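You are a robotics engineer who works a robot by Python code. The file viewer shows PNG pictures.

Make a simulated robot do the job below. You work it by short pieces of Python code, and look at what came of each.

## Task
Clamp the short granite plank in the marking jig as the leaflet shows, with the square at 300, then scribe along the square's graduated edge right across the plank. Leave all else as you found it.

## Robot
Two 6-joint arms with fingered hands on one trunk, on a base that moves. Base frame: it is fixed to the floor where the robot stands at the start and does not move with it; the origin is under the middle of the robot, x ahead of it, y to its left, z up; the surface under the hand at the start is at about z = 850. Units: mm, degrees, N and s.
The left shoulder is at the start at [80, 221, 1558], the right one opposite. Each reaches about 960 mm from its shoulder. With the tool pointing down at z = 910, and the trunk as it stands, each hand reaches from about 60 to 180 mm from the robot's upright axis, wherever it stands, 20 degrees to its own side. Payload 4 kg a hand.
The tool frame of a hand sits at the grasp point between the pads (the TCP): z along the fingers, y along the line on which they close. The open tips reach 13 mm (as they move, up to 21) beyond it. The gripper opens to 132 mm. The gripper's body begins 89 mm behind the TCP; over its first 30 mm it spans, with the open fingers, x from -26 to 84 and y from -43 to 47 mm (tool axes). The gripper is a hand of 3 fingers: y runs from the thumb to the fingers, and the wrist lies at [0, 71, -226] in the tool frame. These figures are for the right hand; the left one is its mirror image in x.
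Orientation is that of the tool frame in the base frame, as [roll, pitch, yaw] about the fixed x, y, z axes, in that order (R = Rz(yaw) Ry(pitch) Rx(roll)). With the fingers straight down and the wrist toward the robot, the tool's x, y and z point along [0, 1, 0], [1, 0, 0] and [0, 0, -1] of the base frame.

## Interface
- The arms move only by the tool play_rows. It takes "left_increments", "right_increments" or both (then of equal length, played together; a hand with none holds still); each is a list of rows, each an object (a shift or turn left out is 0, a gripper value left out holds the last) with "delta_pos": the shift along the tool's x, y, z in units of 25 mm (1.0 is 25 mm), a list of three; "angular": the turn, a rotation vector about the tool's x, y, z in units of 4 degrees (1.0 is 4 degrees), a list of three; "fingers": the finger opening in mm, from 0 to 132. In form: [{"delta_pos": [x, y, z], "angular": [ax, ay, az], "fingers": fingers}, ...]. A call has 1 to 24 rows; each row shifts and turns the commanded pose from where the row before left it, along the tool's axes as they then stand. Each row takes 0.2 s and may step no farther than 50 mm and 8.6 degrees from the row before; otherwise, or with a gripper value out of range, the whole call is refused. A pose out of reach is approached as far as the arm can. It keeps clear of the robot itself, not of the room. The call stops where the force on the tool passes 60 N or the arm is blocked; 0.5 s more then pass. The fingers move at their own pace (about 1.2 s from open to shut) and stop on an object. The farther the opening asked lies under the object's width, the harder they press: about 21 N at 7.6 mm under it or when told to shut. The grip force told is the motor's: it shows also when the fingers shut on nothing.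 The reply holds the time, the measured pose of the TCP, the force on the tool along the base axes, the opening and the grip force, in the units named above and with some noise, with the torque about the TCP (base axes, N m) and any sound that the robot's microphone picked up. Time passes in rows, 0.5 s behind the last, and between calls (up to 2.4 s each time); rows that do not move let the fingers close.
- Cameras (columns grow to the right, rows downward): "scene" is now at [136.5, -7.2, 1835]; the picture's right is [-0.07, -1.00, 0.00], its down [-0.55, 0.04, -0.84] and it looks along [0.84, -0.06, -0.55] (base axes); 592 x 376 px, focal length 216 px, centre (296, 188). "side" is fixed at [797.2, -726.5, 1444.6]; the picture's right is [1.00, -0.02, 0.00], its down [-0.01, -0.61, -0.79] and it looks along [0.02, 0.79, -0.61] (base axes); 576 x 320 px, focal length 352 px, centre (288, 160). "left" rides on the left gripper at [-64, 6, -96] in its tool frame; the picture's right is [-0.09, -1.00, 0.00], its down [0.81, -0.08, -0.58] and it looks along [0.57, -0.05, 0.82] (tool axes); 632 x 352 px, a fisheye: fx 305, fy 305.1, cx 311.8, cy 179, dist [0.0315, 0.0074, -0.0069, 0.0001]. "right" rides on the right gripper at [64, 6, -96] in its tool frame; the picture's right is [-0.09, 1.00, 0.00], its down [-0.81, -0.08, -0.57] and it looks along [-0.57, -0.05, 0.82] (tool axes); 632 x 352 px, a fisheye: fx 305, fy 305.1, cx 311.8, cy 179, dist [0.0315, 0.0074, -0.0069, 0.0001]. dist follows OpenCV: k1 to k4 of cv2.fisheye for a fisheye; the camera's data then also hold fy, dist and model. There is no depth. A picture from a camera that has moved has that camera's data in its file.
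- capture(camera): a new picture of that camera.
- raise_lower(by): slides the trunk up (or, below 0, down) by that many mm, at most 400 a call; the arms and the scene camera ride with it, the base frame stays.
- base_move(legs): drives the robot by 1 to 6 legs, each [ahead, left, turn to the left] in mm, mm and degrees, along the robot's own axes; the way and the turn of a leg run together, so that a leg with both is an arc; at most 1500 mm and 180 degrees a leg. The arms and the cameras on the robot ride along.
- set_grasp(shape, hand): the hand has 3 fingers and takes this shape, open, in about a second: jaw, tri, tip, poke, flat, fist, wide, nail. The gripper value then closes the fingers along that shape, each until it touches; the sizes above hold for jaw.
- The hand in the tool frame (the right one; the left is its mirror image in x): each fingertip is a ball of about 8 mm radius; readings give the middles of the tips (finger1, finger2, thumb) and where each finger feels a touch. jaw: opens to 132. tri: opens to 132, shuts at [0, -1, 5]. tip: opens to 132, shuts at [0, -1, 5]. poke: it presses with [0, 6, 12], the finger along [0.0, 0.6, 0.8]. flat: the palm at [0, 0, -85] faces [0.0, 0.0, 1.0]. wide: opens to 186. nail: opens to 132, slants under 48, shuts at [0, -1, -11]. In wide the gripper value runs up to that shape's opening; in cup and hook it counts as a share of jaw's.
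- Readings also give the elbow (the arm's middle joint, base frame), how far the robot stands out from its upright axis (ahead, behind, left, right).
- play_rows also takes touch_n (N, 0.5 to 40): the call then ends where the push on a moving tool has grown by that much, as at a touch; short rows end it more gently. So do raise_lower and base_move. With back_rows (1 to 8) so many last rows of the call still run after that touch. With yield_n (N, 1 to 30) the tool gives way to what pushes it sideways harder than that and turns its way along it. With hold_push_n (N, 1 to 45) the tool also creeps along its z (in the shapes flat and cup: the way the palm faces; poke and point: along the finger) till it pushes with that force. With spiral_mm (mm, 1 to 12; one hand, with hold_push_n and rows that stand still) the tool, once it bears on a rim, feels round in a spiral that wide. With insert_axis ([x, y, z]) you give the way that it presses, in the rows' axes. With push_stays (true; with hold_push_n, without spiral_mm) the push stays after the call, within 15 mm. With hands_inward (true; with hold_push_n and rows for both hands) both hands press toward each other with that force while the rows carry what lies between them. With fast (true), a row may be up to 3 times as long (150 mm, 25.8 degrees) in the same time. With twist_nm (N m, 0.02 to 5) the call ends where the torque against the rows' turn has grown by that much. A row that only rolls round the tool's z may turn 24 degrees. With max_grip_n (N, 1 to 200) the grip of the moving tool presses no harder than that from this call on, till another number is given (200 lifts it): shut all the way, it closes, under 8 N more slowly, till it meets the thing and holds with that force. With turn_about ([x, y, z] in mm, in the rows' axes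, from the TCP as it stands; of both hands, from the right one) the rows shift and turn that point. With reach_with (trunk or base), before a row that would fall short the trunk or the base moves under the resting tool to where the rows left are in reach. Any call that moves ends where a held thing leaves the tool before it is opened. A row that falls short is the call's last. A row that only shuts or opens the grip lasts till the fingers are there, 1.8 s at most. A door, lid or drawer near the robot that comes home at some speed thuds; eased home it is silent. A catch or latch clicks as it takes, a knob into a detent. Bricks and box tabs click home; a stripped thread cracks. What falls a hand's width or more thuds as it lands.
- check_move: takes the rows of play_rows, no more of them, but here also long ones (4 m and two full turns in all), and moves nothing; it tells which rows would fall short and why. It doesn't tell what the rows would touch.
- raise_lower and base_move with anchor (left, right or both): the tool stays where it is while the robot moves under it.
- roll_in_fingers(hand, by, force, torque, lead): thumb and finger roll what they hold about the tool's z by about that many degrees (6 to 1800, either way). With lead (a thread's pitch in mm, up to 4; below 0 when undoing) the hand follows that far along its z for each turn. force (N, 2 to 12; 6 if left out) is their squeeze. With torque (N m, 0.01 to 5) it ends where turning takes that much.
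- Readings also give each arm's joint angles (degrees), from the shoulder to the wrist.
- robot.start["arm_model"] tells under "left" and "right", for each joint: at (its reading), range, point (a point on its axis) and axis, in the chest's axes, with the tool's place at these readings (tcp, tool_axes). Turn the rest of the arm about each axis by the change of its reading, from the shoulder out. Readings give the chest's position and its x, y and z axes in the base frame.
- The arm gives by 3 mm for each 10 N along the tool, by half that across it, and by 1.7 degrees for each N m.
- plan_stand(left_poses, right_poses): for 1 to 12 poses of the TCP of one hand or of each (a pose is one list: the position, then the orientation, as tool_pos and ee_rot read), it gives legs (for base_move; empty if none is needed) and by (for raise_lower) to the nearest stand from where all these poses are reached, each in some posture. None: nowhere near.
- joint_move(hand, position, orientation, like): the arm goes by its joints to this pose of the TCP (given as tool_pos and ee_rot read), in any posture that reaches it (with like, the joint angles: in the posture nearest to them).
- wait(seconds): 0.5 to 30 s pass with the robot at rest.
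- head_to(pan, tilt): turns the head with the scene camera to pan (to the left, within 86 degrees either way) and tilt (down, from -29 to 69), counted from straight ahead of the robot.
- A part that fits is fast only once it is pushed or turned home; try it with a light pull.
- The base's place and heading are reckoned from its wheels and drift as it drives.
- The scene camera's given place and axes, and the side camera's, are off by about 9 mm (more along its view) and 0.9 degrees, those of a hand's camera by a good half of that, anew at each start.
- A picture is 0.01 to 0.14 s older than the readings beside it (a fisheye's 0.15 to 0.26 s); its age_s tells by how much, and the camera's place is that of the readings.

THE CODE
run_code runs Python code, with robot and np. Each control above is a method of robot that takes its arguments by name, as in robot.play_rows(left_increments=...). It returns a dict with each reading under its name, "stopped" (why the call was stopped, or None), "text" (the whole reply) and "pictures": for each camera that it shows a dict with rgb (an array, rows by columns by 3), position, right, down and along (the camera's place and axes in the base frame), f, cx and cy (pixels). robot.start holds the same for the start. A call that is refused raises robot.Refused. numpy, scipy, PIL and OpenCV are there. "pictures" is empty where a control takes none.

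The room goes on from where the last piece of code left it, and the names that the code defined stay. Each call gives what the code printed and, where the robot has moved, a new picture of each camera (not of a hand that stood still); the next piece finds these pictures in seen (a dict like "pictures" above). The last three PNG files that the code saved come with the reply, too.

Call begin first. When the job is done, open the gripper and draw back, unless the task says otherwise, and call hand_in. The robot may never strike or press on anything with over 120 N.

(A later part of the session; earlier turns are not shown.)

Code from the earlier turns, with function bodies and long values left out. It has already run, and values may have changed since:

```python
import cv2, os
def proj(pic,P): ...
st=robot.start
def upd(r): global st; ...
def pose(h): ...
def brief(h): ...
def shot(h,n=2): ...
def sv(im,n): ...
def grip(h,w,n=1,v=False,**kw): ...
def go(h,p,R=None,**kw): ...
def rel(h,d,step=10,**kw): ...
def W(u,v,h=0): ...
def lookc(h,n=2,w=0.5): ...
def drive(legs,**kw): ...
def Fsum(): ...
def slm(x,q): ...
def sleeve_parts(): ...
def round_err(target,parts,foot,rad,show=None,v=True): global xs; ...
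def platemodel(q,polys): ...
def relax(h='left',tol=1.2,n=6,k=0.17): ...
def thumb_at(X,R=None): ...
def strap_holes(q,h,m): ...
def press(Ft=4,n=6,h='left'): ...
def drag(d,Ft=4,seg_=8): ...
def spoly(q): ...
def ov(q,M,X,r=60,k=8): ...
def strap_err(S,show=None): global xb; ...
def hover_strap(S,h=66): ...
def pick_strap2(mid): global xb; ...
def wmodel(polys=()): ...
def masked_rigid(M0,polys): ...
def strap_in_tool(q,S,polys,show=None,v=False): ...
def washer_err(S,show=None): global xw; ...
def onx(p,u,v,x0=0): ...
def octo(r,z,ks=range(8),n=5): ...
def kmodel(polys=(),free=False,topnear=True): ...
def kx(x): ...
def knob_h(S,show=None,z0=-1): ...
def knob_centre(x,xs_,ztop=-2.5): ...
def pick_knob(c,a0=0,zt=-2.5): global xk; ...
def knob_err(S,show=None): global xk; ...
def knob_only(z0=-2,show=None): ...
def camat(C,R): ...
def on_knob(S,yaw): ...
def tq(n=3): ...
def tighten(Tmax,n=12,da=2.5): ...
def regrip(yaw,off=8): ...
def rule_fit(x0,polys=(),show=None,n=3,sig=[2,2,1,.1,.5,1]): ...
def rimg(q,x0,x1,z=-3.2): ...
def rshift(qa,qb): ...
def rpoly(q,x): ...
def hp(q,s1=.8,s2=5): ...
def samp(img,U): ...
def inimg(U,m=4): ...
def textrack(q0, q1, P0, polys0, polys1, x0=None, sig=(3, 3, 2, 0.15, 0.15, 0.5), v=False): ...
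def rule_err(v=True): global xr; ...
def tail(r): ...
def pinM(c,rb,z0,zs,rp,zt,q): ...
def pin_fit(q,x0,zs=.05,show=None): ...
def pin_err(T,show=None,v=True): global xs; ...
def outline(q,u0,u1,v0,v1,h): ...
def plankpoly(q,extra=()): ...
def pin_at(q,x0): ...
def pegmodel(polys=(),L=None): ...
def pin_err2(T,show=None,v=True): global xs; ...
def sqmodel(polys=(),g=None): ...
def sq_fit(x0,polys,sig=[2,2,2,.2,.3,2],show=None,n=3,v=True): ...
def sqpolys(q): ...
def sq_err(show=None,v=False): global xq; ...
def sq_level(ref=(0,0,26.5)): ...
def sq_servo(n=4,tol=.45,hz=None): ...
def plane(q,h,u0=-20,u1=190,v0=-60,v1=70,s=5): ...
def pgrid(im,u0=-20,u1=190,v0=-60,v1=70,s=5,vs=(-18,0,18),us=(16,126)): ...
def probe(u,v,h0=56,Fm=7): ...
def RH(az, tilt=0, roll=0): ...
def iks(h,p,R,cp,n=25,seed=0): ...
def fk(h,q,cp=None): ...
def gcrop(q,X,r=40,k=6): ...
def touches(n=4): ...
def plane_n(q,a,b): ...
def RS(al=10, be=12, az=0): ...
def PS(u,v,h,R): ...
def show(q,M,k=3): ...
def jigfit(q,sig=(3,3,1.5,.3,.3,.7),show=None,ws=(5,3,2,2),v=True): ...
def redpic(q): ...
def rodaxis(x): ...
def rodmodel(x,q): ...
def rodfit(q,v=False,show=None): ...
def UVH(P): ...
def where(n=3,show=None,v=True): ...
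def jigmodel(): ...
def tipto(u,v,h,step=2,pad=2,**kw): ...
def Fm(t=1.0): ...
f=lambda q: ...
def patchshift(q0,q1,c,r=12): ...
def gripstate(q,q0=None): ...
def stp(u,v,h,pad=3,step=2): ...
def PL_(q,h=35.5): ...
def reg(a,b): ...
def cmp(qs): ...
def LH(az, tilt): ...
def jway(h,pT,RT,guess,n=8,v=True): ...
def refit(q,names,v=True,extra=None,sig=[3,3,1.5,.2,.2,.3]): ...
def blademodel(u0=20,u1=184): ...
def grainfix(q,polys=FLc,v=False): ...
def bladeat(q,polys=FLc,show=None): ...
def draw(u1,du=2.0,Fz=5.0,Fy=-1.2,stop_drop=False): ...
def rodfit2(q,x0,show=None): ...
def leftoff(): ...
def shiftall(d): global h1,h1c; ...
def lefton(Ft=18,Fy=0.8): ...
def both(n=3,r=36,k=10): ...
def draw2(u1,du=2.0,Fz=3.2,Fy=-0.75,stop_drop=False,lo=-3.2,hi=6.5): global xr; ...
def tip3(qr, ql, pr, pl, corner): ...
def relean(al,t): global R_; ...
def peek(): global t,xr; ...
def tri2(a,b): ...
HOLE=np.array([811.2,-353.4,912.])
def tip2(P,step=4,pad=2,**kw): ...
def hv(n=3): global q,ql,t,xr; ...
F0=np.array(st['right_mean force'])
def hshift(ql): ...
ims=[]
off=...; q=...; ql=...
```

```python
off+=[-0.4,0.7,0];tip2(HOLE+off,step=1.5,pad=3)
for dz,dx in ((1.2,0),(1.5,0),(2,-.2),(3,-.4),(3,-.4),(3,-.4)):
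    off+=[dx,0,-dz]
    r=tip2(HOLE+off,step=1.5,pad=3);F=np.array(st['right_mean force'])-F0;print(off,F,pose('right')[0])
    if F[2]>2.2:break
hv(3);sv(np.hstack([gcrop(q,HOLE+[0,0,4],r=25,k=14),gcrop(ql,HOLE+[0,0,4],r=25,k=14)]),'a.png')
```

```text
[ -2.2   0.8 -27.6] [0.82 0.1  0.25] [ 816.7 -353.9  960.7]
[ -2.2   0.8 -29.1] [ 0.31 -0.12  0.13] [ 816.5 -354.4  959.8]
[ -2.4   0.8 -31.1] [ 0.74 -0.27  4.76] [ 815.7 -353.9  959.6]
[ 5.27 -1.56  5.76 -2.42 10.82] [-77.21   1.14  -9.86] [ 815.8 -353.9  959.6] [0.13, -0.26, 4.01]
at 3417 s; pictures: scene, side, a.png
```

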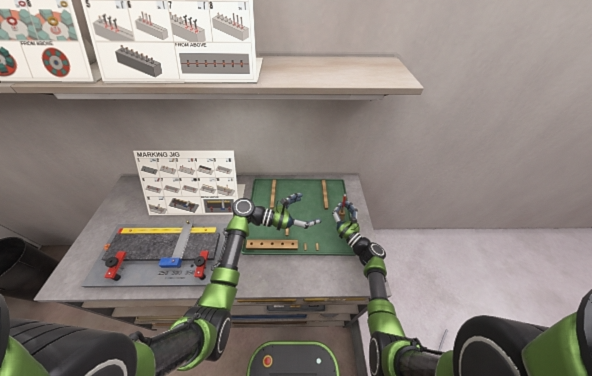

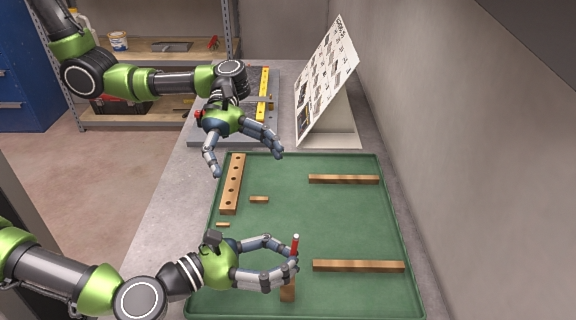

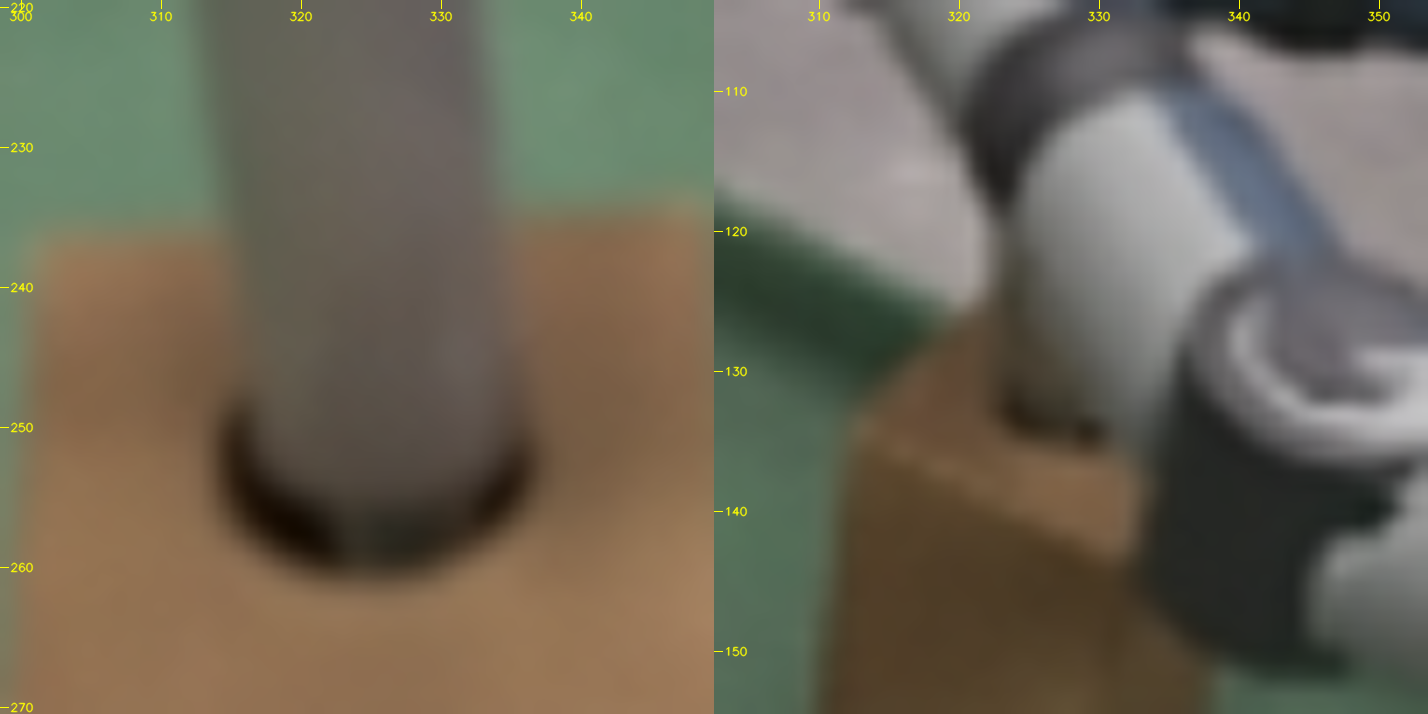

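```python
off+=[0,0.2,1.2];tip2(HOLE+off,step=1.5,pad=3);print(off,np.array(st['right_mean force'])-F0)
ims=[]
for i in range(6):
    off+=[-0.7,0,-0.1]
    r=tip2(HOLE+off,step=1.5,pad=3);F=np.array(st['right_mean force'])-F0;print(off,F,pose('right')[0])
    q=lookc('right',n=2);ql=shot('left',2);ims.append(np.vstack([gcrop(q,HOLE+[0,0,0],r=20,k=7),gcrop(ql,HOLE,r=20,k=7)]))
    if F[2]<0.9 and i>0:break
sv(np.hstack(ims),'b.png')
if F[2]<0.9:
  for dz,dx in ((1.5,0),(2,-.2),(3,-.4),(3,-.4)):
    off+=[dx,0,-dz]
    r=tip2(HOLE+off,step=1.5,pad=3);F=np.array(st['right_mean force'])-F0;print(off,F,pose('right')[0])
    if F[2]>2.2:break
hv(3);sv(np.hstack([gcrop(q,HOLE+[0,0,4],r=25,k=14),gcrop(ql,HOLE+[0,0,4],r=25,k=14)]),'a.png')
```

```text
[ -2.4   1.  -29.9] [ 0.66 -0.05  3.26]
[ -3.1   1.  -30. ] [ 0.93 -0.14  3.19] [ 815.  -354.4  958.6]
[ -3.8   1.  -30.1] [1.18 0.21 3.6 ] [ 815.  -354.4  958.6]
[ -4.5   1.  -30.2] [0.79 0.04 0.6 ] [ 813.  -353.2  959.1]
[ -4.5   1.  -31.7] [0.75 0.03 0.09] [ 814.  -354.9  955.3]
[ -4.7   1.  -33.7] [1.15 0.15 0.11] [ 812.9 -354.5  954.8]
[ -5.1   1.  -36.7] [ 1.11 -0.18  0.47] [ 811.9 -354.6  951.1]
[ -5.5   1.  -39.7] [ 1.44 -0.5   1.16] [ 811.8 -353.   947.7]
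[ 4.96 -1.74  5.5  -2.62  8.35] [-78.09   1.26  -6.65] [ 811.8 -353.   947.7] [1.25, -0.75, 0.16]
at 3428 s; pictures: scene, right, side, b.png, a.png
```

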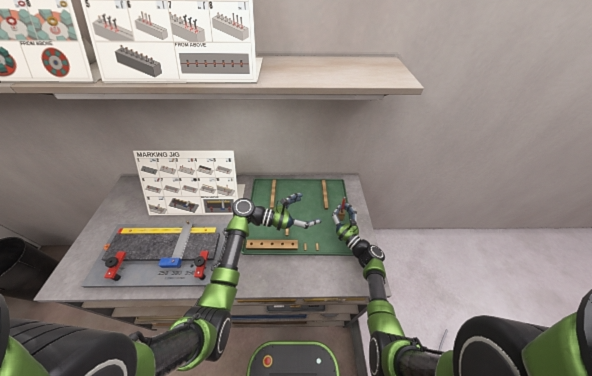

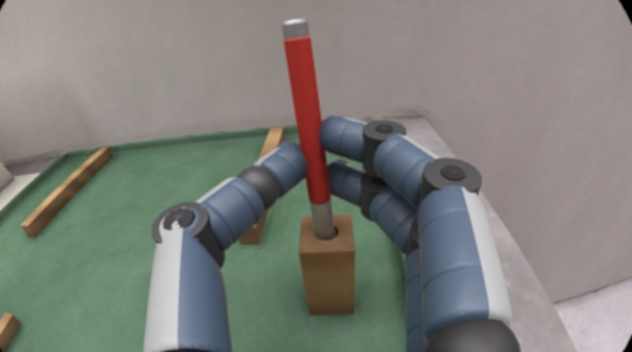

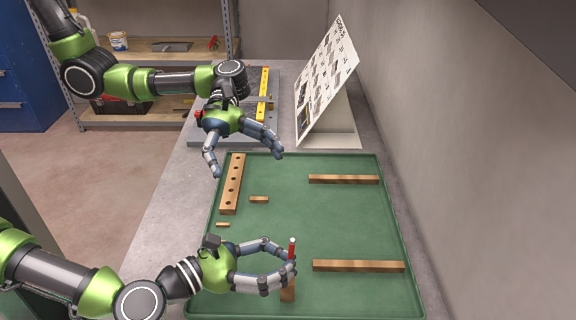

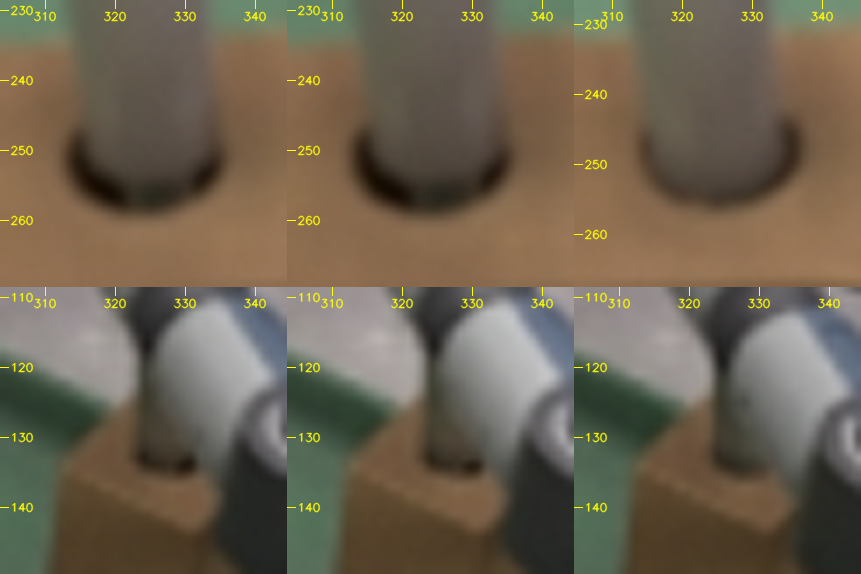

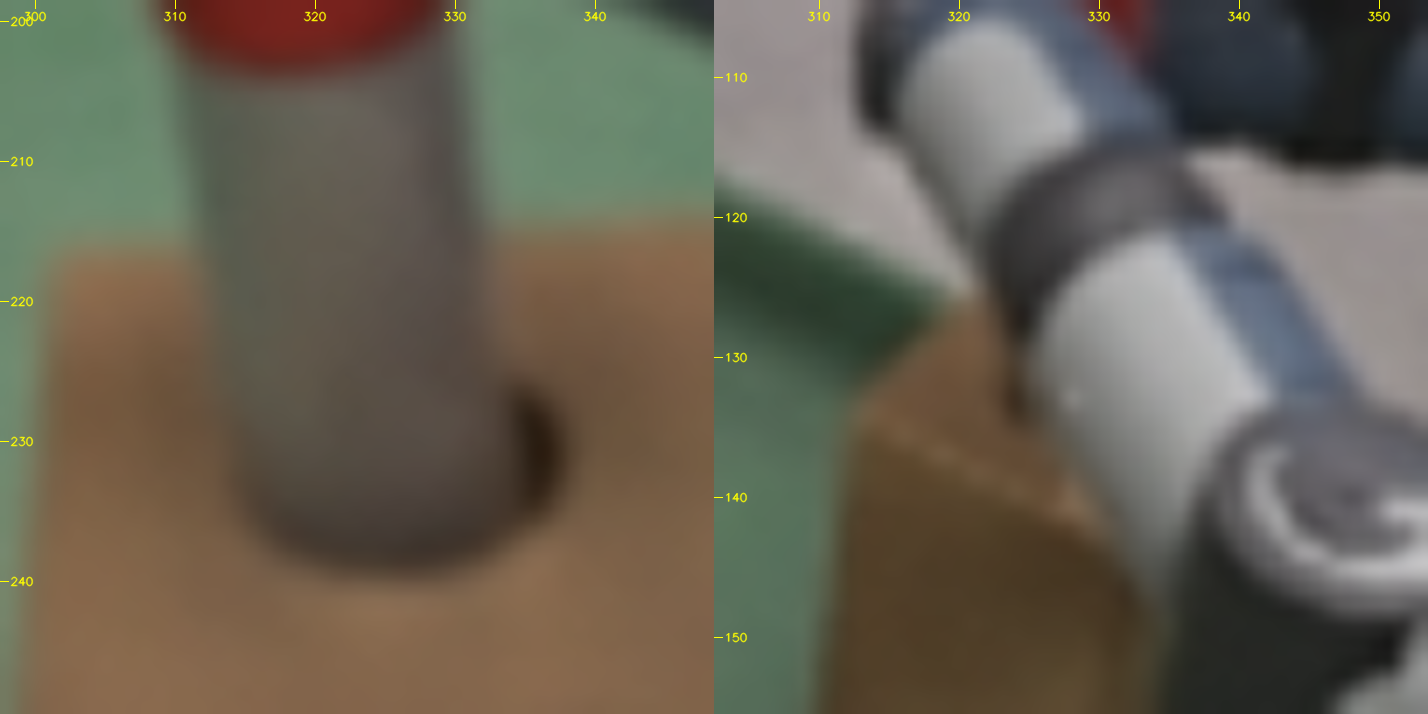

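```python
off+=[0,-0.8,0]
for dz,dx in ((3,-.3),(3,-.3),(2,-.2),(2,-.2),(1.5,0),(1.5,0)):
    off+=[dx,0,-dz]
    r=tip2(HOLE+off,step=1.5,pad=3);F=np.array(st['right_mean force'])-F0;print(off,F,pose('right')[0],st['right_torque'])
    if F[2]>3.2:break
hv(3);touches(2);print(hshift(ql))
```

```text
[ -5.8   0.2 -42.7] [1.58 0.01 0.18] [ 812.5 -354.8  944.6] [0.01, -0.05, 0.0]
[ -6.1   0.2 -45.7] [1.44 0.68 1.03] [ 810.3 -355.6  941.2] [0.08, -0.07, 0.02]
[ -6.3   0.2 -47.7] [1.59 1.09 1.47] [ 811.1 -354.1  940.8] [0.05, -0.07, 0.04]
[ -6.5   0.2 -49.7] [2.32 0.88 1.09] [ 810.8 -356.1  937.9] [0.02, -0.1, 0.0]
[ -6.5   0.2 -51.2] [2.44 0.77 1.61] [ 811.4 -354.5  937.3] [0.04, -0.12, -0.03]
[ -6.5   0.2 -52.7] [2.34 0.1  0.75] [ 810.7 -354.9  935.1] [0.02, -0.12, 0.0]
[ 4.95 -1.89  5.38 -1.48  6.66] [-78.48  -0.52  -4.36] [ 811.  -355.   934.6] [1.1, 0.68, 1.02]
[[11.0, 4.2, 3.4], [-10.8, 3.9, 3.1], [0.2, -5.2, 3.4]] [[12.0, 8.8, 4.4], [-11.9, 8.4, 5.0], [0.0, -10.9, 3.7]] [1.26, 0.27, 1.72] 5.7
(np.int64(-2), np.int64(4), 0.69)
at 3436 s; pictures: scene, right, side, a.png
```

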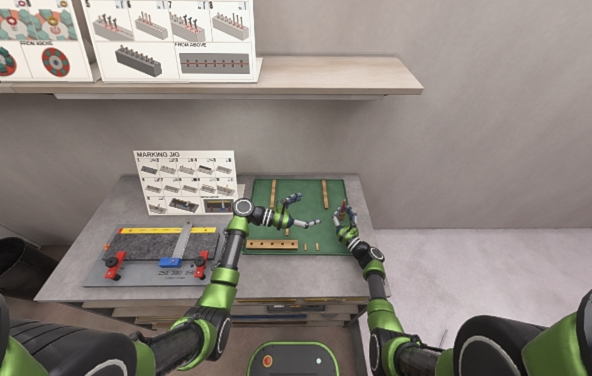

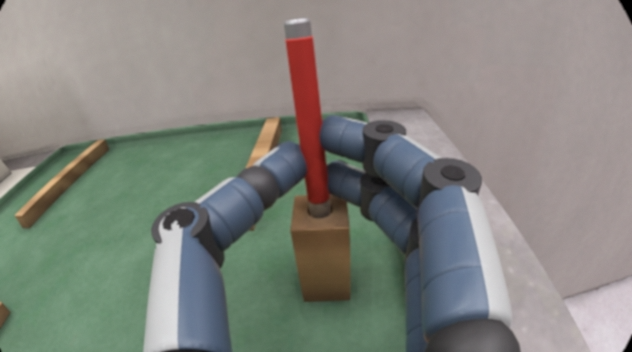

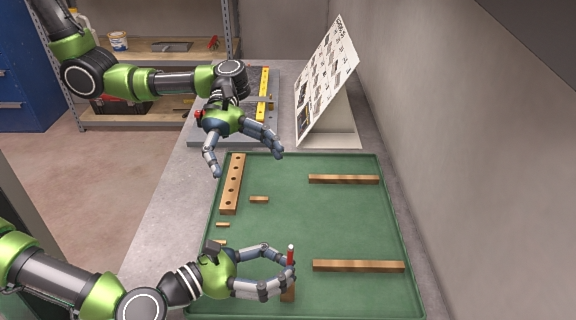

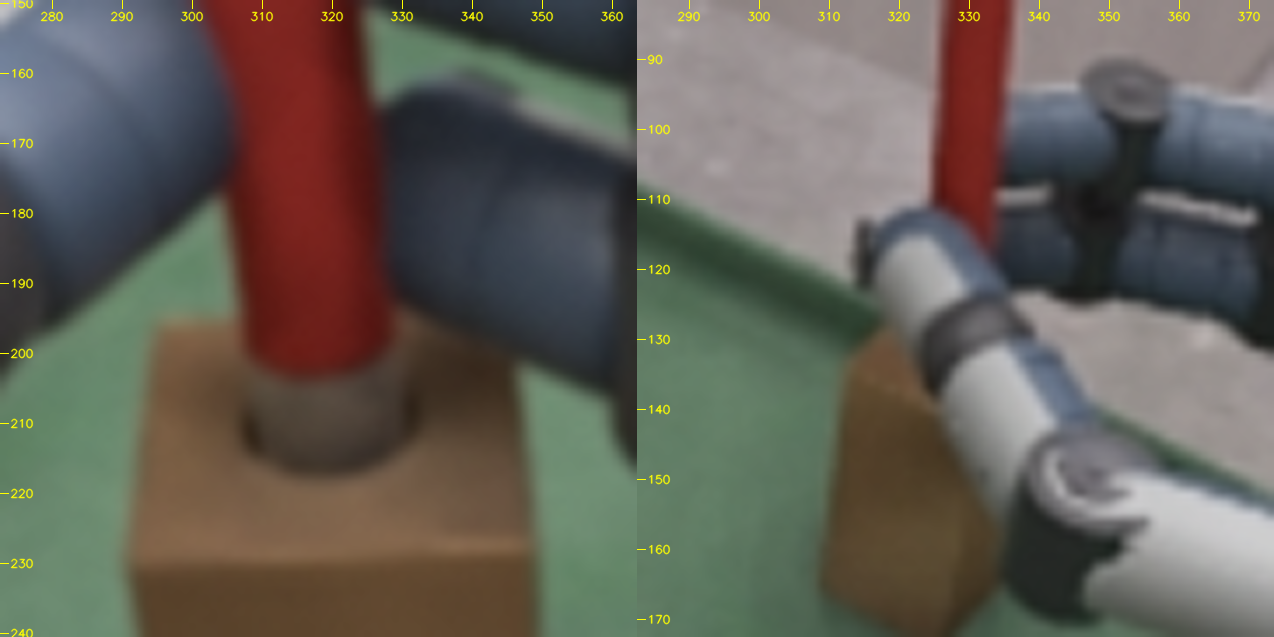

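```python
grip('right',11,3);grip('right',20,2);grip('right',40,2)
print(brief('right'),st.get('right_touch'))
rel('right',[-20,0,6],step=4)
Rh=RH(0,3)
go('right',[735,-355,975],Rh,step=8,astep=1.5)
q=lookc('right',n=3);ql=lookc('left',n=3)
sv(np.hstack([gcrop(q,HOLE+[0,0,20],r=120,k=3),gcrop(ql,HOLE+[0,0,20],r=120,k=3)]),'a.png');print(hshift(ql))
```

```text
right: t=3439.4 pos=[810.0, -355.6, 935.4] rot=[3.3, -87.0, 176.7] F=[-0.3, 0.5, -0.4] T=[-0.01, 0.03, 0.01] w=39.7 gf=0.1 q=[11.3, 2.0, 0.0, 65.3, 108.8, -57.1, -31.1] stop=None None
right: t=3441.0 pos=[789.4, -354.1, 940.8] rot=[3.4, -87.1, 176.5] F=[0.3, 0.2, 0.5] T=[0.0, -0.01, 0.04] w=39.7 gf=0.0 q=[12.0, -1.6, 0.0, 70.5, 107.4, -57.2, -29.0] stop=None
right: t=3443.3 pos=[734.7, -355.9, 973.8] rot=[-178.1, -87.0, -1.9] F=[0.1, 0.0, 0.1] T=[0.01, -0.01, 0.01] w=39.7 gf=0.1 q=[14.8, -13.0, 0.0, 91.4, 95.2, -56.5, -10.6] stop=None
(np.int64(0), np.int64(0), 0.96)
at 3444 s; pictures: scene, right, side, a.png
```

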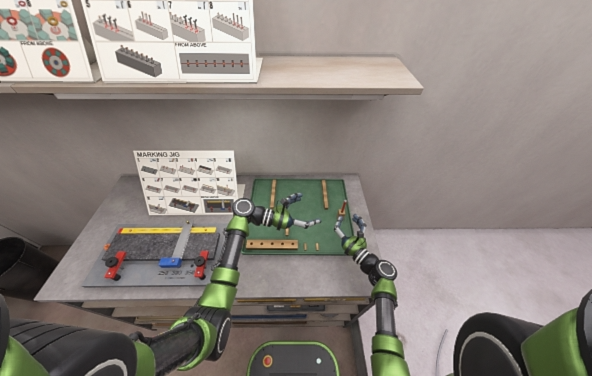

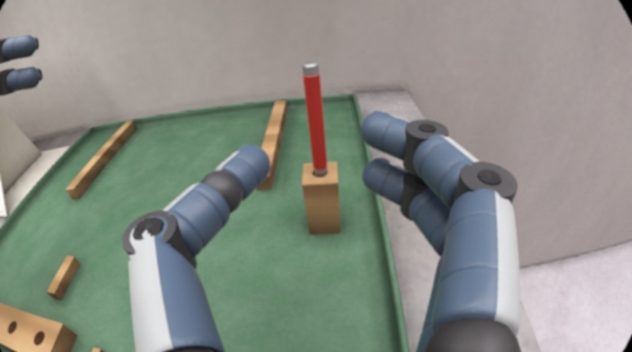

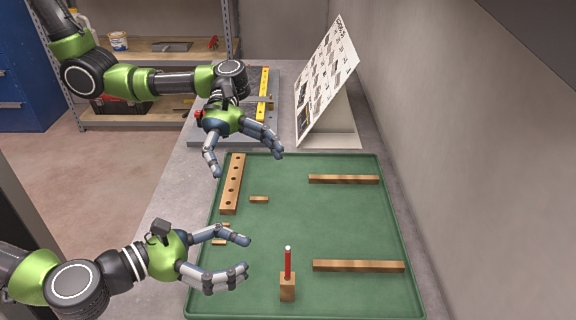

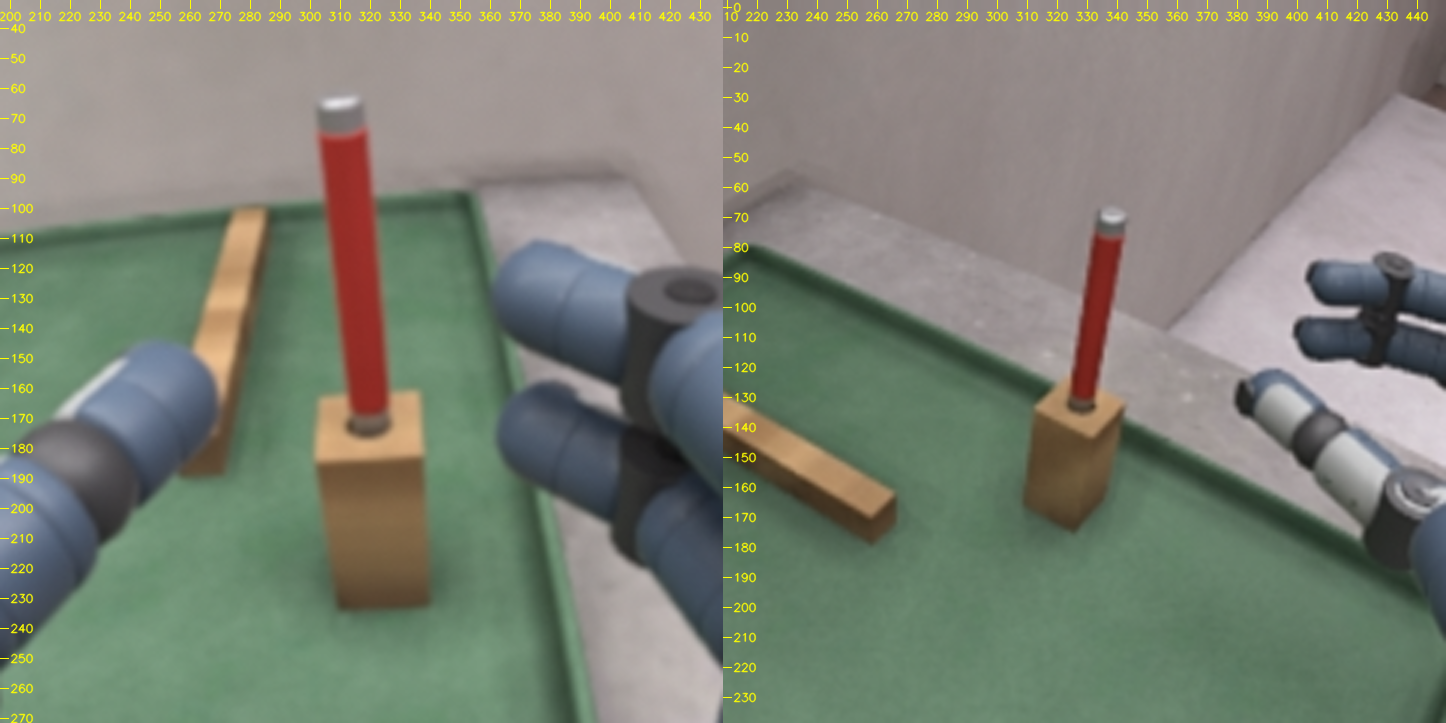

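```python
go('right',[700,-350,1090],RH(0,10),step=20,astep=3)
grip('right',110,2)
go('left',[700,13,1140],LH(-20,55),step=20,astep=4)
drive([[-110,0,0],[0,565,0]])
print(brief('left'),brief('right'))
```

```text
right: t=3446.2 pos=[699.2, -350.2, 1086.8] rot=[180.0, -80.0, 0.0] F=[-0.2, -0.8, 0.6] T=[0.0, -0.03, 0.0] w=39.7 gf=0.1 q=[15.7, -20.7, 0.0, 121.5, 74.7, -60.2, 23.6] stop=None
left: t=3450.4 pos=[702.0, 13.1, 1140.2] rot=[-179.8, 55.2, 160.3] F=[0.7, 0.3, -0.1] T=[-0.01, 0.02, 0.01] w=109.7 gf=0.0 q=[10.8, -4.2, 0.0, 132.3, 60.6, -94.7, 64.5] stop=None
base [68.5, 459.2, -1.4] None
left: t=3455.5 pos=[602.4, 599.5, 1141.6] rot=[-179.8, 55.2, 160.3] F=[-0.5, -0.2, -0.7] T=[0.02, 0.01, -0.01] w=109.7 gf=0.0 q=[10.7, -4.1, 0.0, 132.4, 60.6, -94.8, 64.6] stop=None right: t=3455.5 pos=[600.0, 235.2, 1089.3] rot=[180.0, -80.0, 0.0] F=[0.3, -0.2, -0.1] T=[0.0, 0.01, -0.03] w=111.4 gf=0.1 q=[15.7, -20.6, 0.0, 121.4, 74.7, -60.2, 23.5] stop=None
at 3456 s; pictures: scene, right, left, side
```

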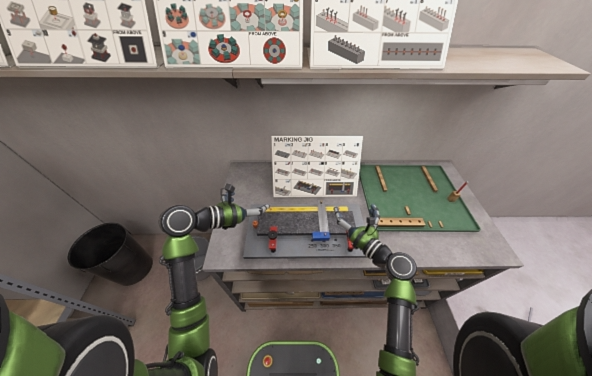

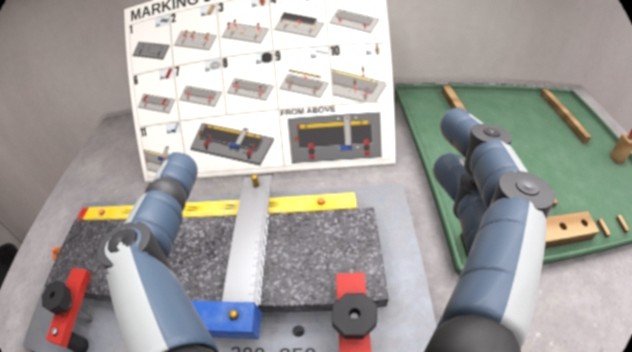

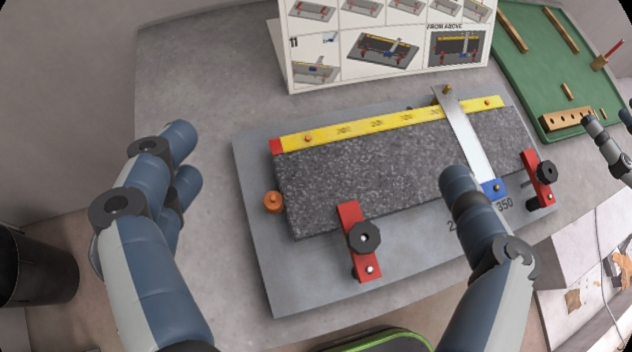

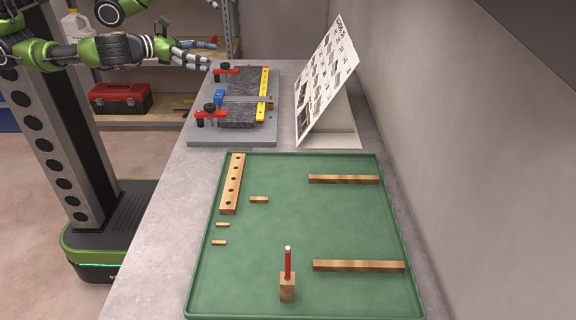

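```python
print(W(70,-19,35.5),W(0,0,72))
go('right',[672,268,1010],RH(0,28),step=12,astep=3)
q=lookc('right',n=6);ql=lookc('left',n=4)
sv(cv2.resize(q['rgb'],None,fx=2.4,fy=2.4,interpolation=cv2.INTER_CUBIC),'a.png')
sv(gcrop(q,W(66,-19,35.5),r=115,k=5),'b.png')
```

```text
[665.17 301.67 906.8 ] [595.52 321.9  943.3 ]
right: t=3458.0 pos=[673.1, 269.1, 1009.9] rot=[-179.4, -62.2, -0.8] F=[-0.9, -0.1, 0.1] T=[-0.02, 0.01, -0.03] w=111.4 gf=0.0 q=[5.3, -7.5, 0.0, 108.3, 57.3, -58.4, 46.7] stop=None
at 3459 s; pictures: scene, right, side, a.png, b.png
```

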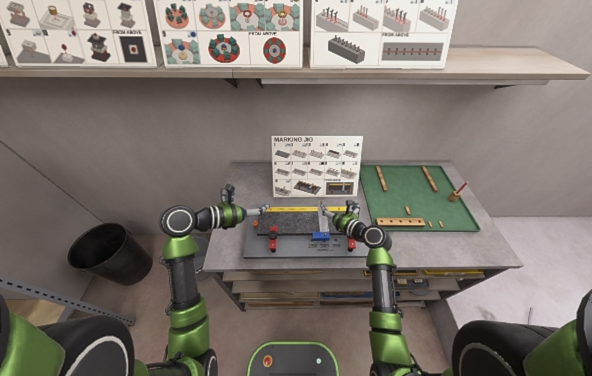

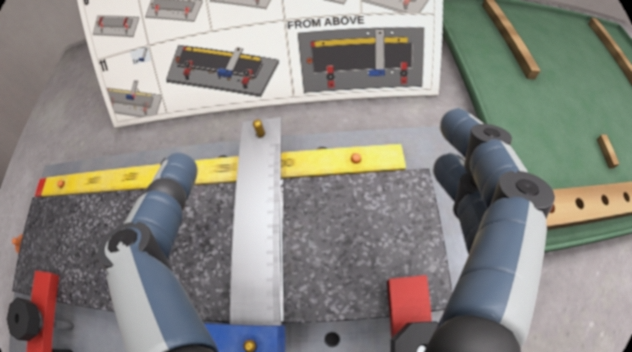

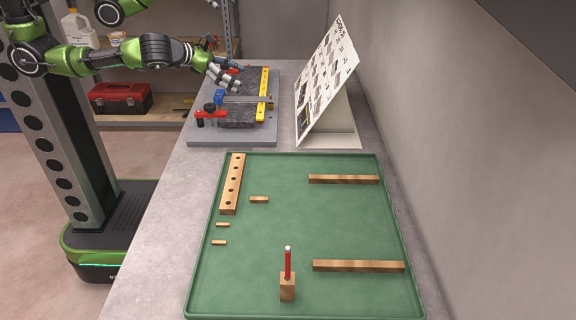

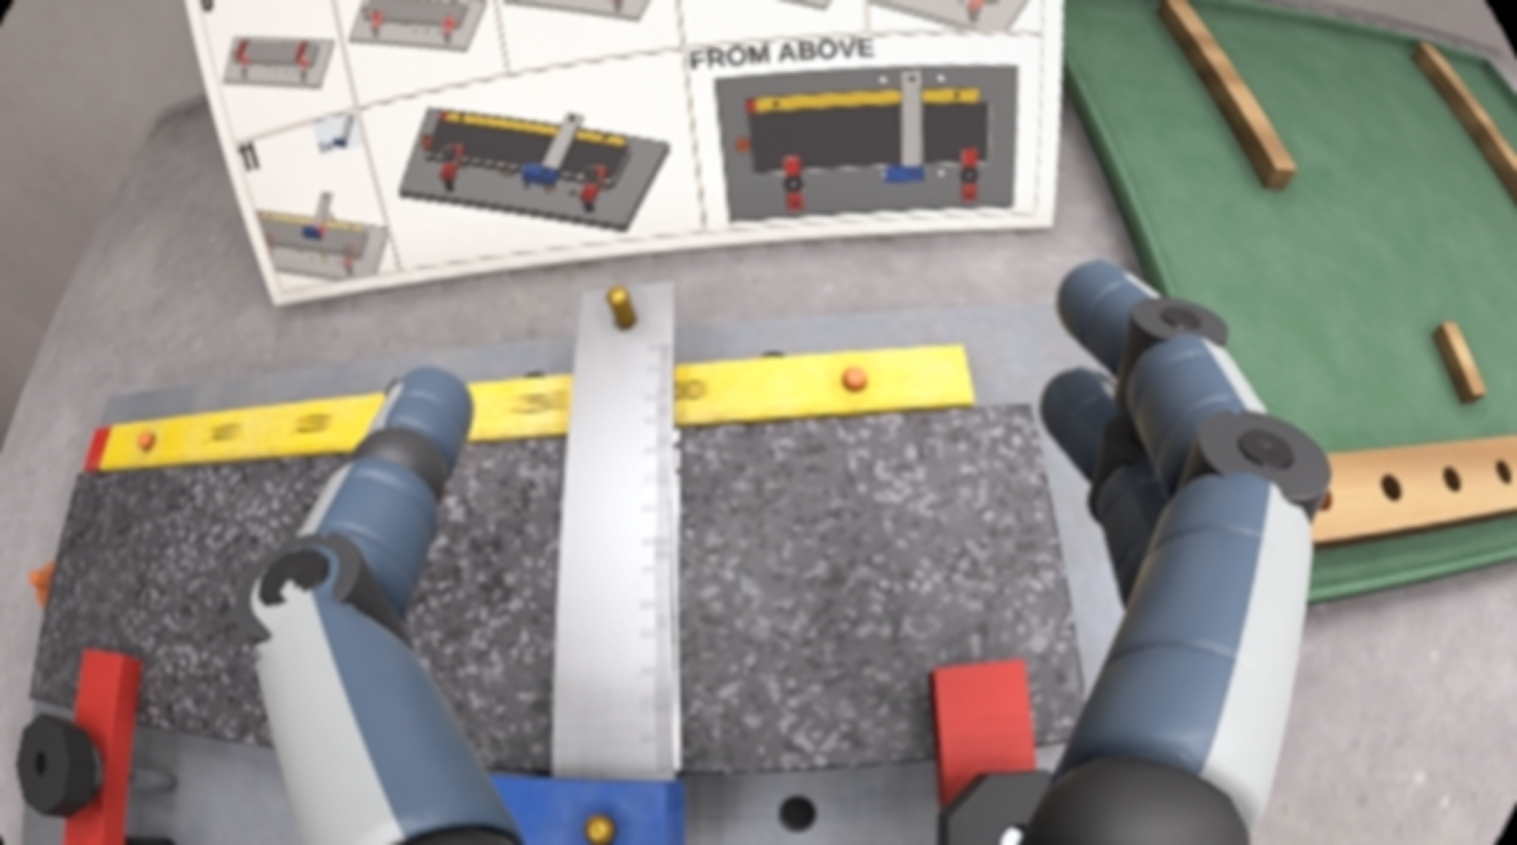

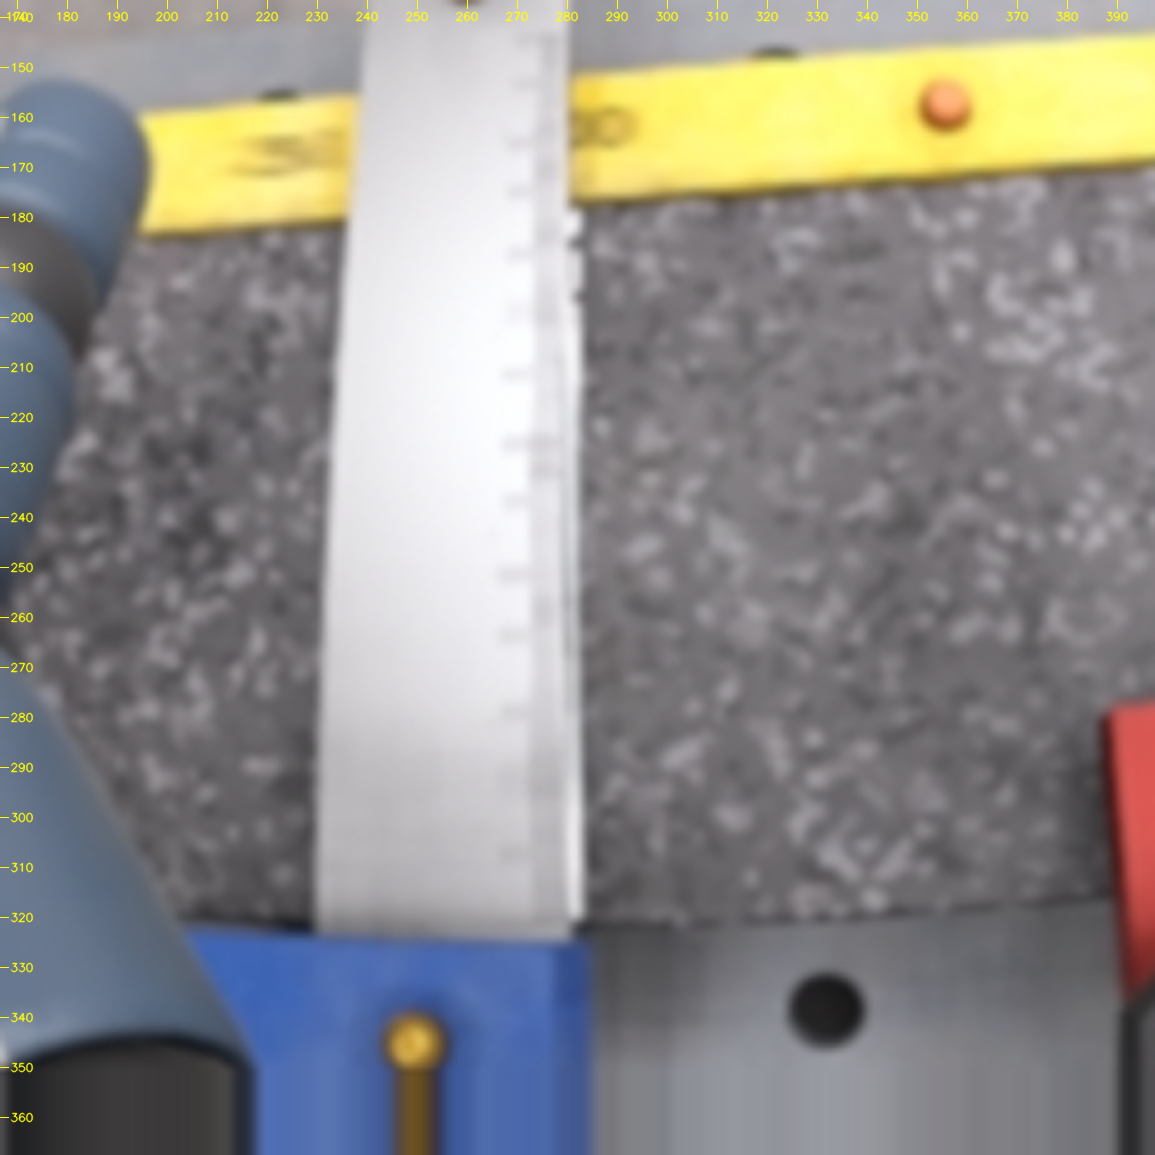

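```python
go('right',[735,270,975],RH(0,30),step=10,astep=3)
q=lookc('right',n=6)
sv(gcrop(q,W(104,-19,35.5),r=60,k=9),'b.png')
print(proj(q,W(126,-19,35.5)),proj(q,W(116,-19,35.5)))
go('right',[600,235,1100],RH(0,15),step=15,astep=3)
```

```text
right: t=3461.0 pos=[736.4, 272.7, 974.0] rot=[179.3, -60.2, 0.6] F=[-0.4, 0.7, 0.1] T=[-0.03, 0.0, 0.0] w=111.4 gf=0.0 q=[3.8, 2.6, 0.0, 92.8, 58.0, -55.8, 43.9] stop=None
[277.12 239.29] [277.08 255.2 ]
right: t=3464.6 pos=[600.1, 235.6, 1098.5] rot=[179.9, -74.8, 0.0] F=[0.7, 0.4, -0.2] T=[0.0, 0.05, -0.01] w=111.4 gf=0.1 q=[15.5, -19.3, 0.0, 125.8, 67.6, -63.7, 35.0] stop=None
at 3465 s; pictures: scene, right, side, b.png
```

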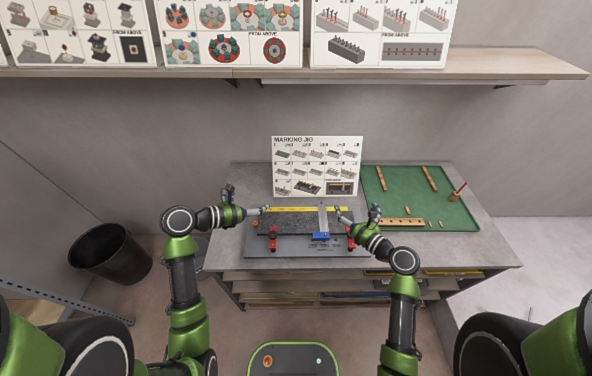

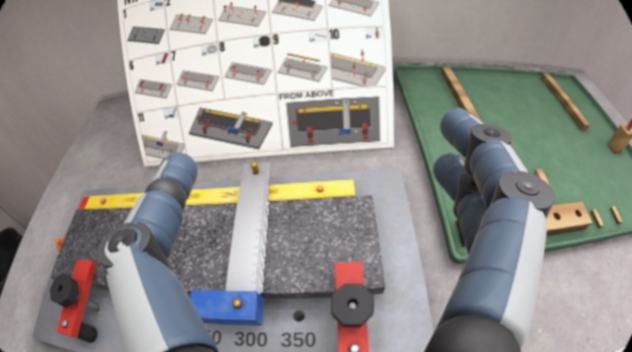

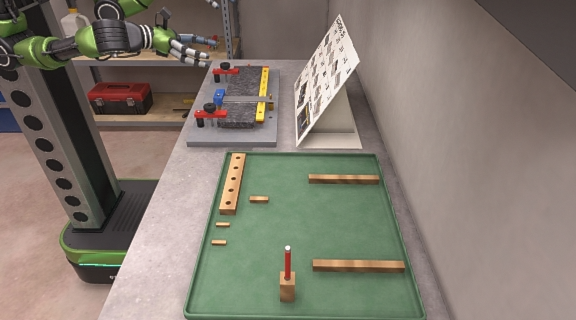

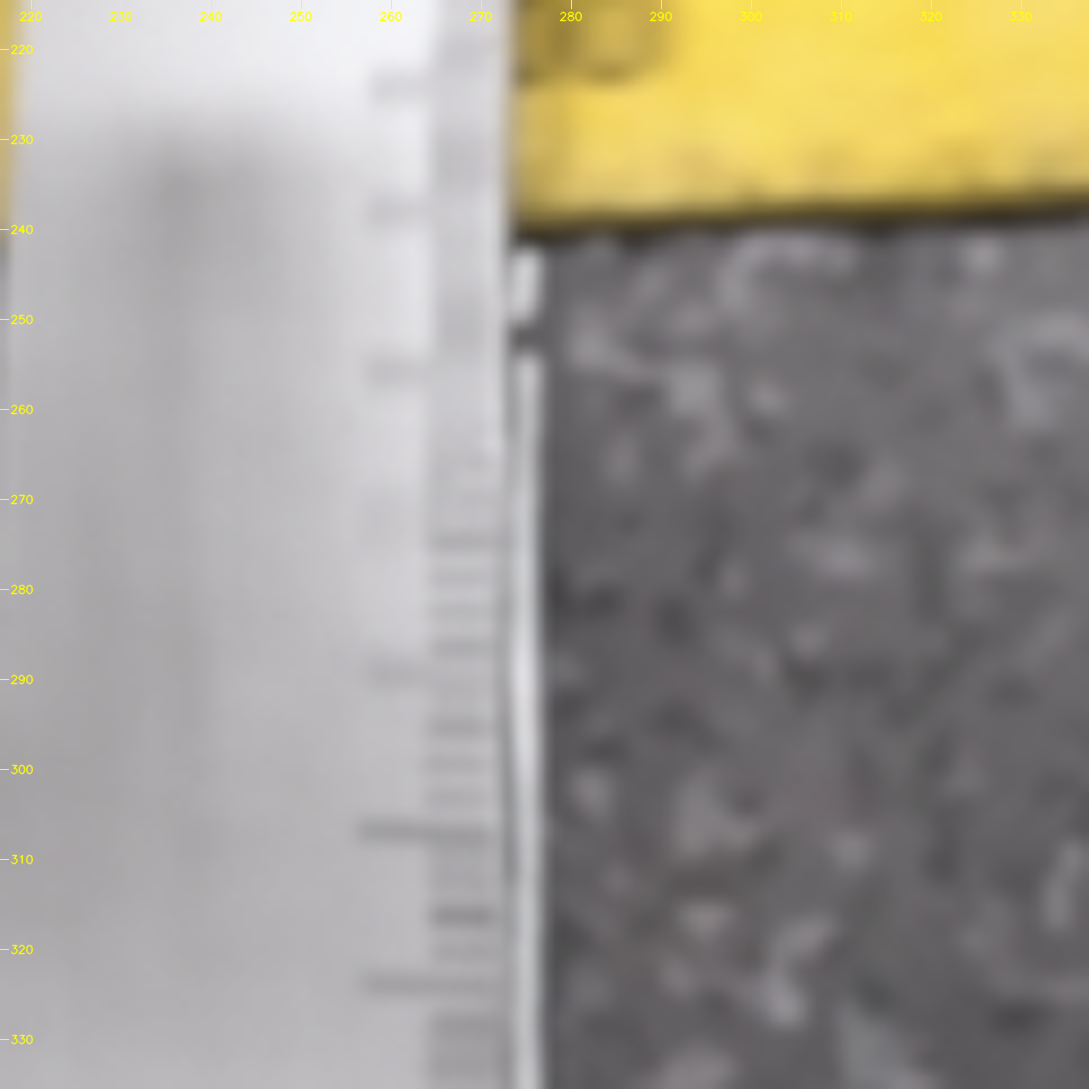

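```python
upd(robot.play_rows(left_increments=[dict(fingers=130)]+[{}],right_increments=[dict(fingers=130)]+[{}]))
go('right',[585,220,1150],RH(0,20),step=15,astep=3)
drive([[-70,0,0]])
print(brief('left'),brief('right'))
```

```text
right: t=3466.9 pos=[584.4, 220.3, 1150.8] rot=[-180.0, -70.0, -0.1] F=[-0.1, -0.1, -0.2] T=[-0.06, -0.01, 0.02] w=131.0 gf=0.1 q=[19.5, -16.7, 0.0, 135.7, 62.6, -74.8, 49.6] stop=None
base [-1.2, 459.2, -1.5] None
left: t=3469.3 pos=[532.0, 599.3, 1140.5] rot=[-179.8, 55.2, 160.2] F=[-0.2, 1.0, 0.7] T=[-0.02, -0.02, -0.01] w=130.2 gf=0.0 q=[10.7, -4.1, 0.0, 132.4, 60.6, -94.8, 64.6] stop=None right: t=3469.3 pos=[513.9, 221.2, 1149.2] rot=[179.9, -70.1, 0.0] F=[-0.6, -0.5, 1.3] T=[-0.01, 0.0, 0.0] w=131.1 gf=0.1 q=[19.4, -16.6, 0.0, 135.6, 62.6, -74.8, 49.5] stop=None
at 3469 s; pictures: scene, right, left, side
```

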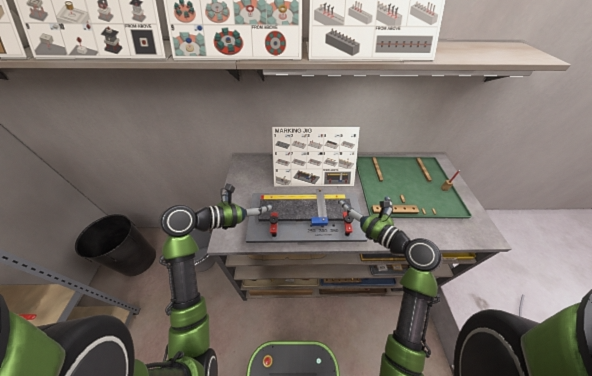

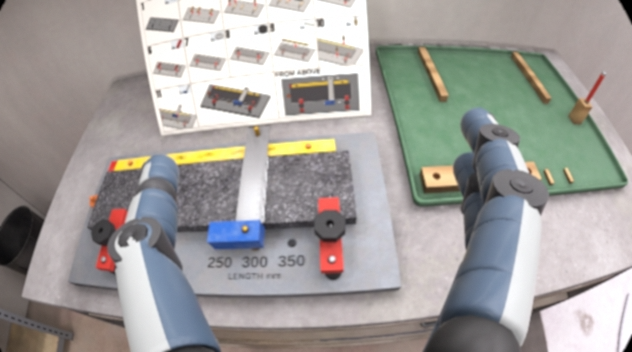

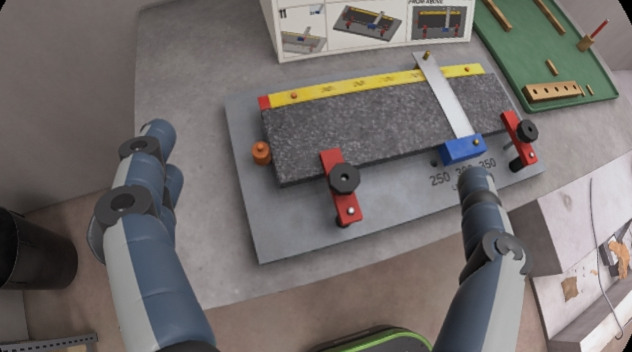

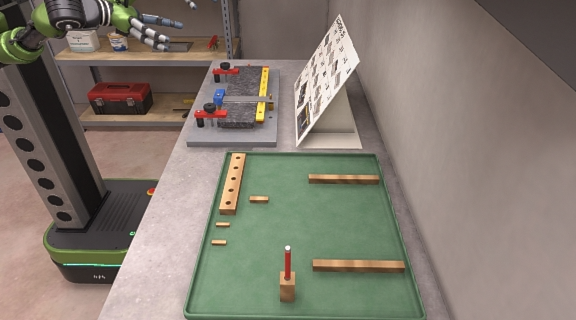

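Request:
hand_in()

```text
Handed in.
```

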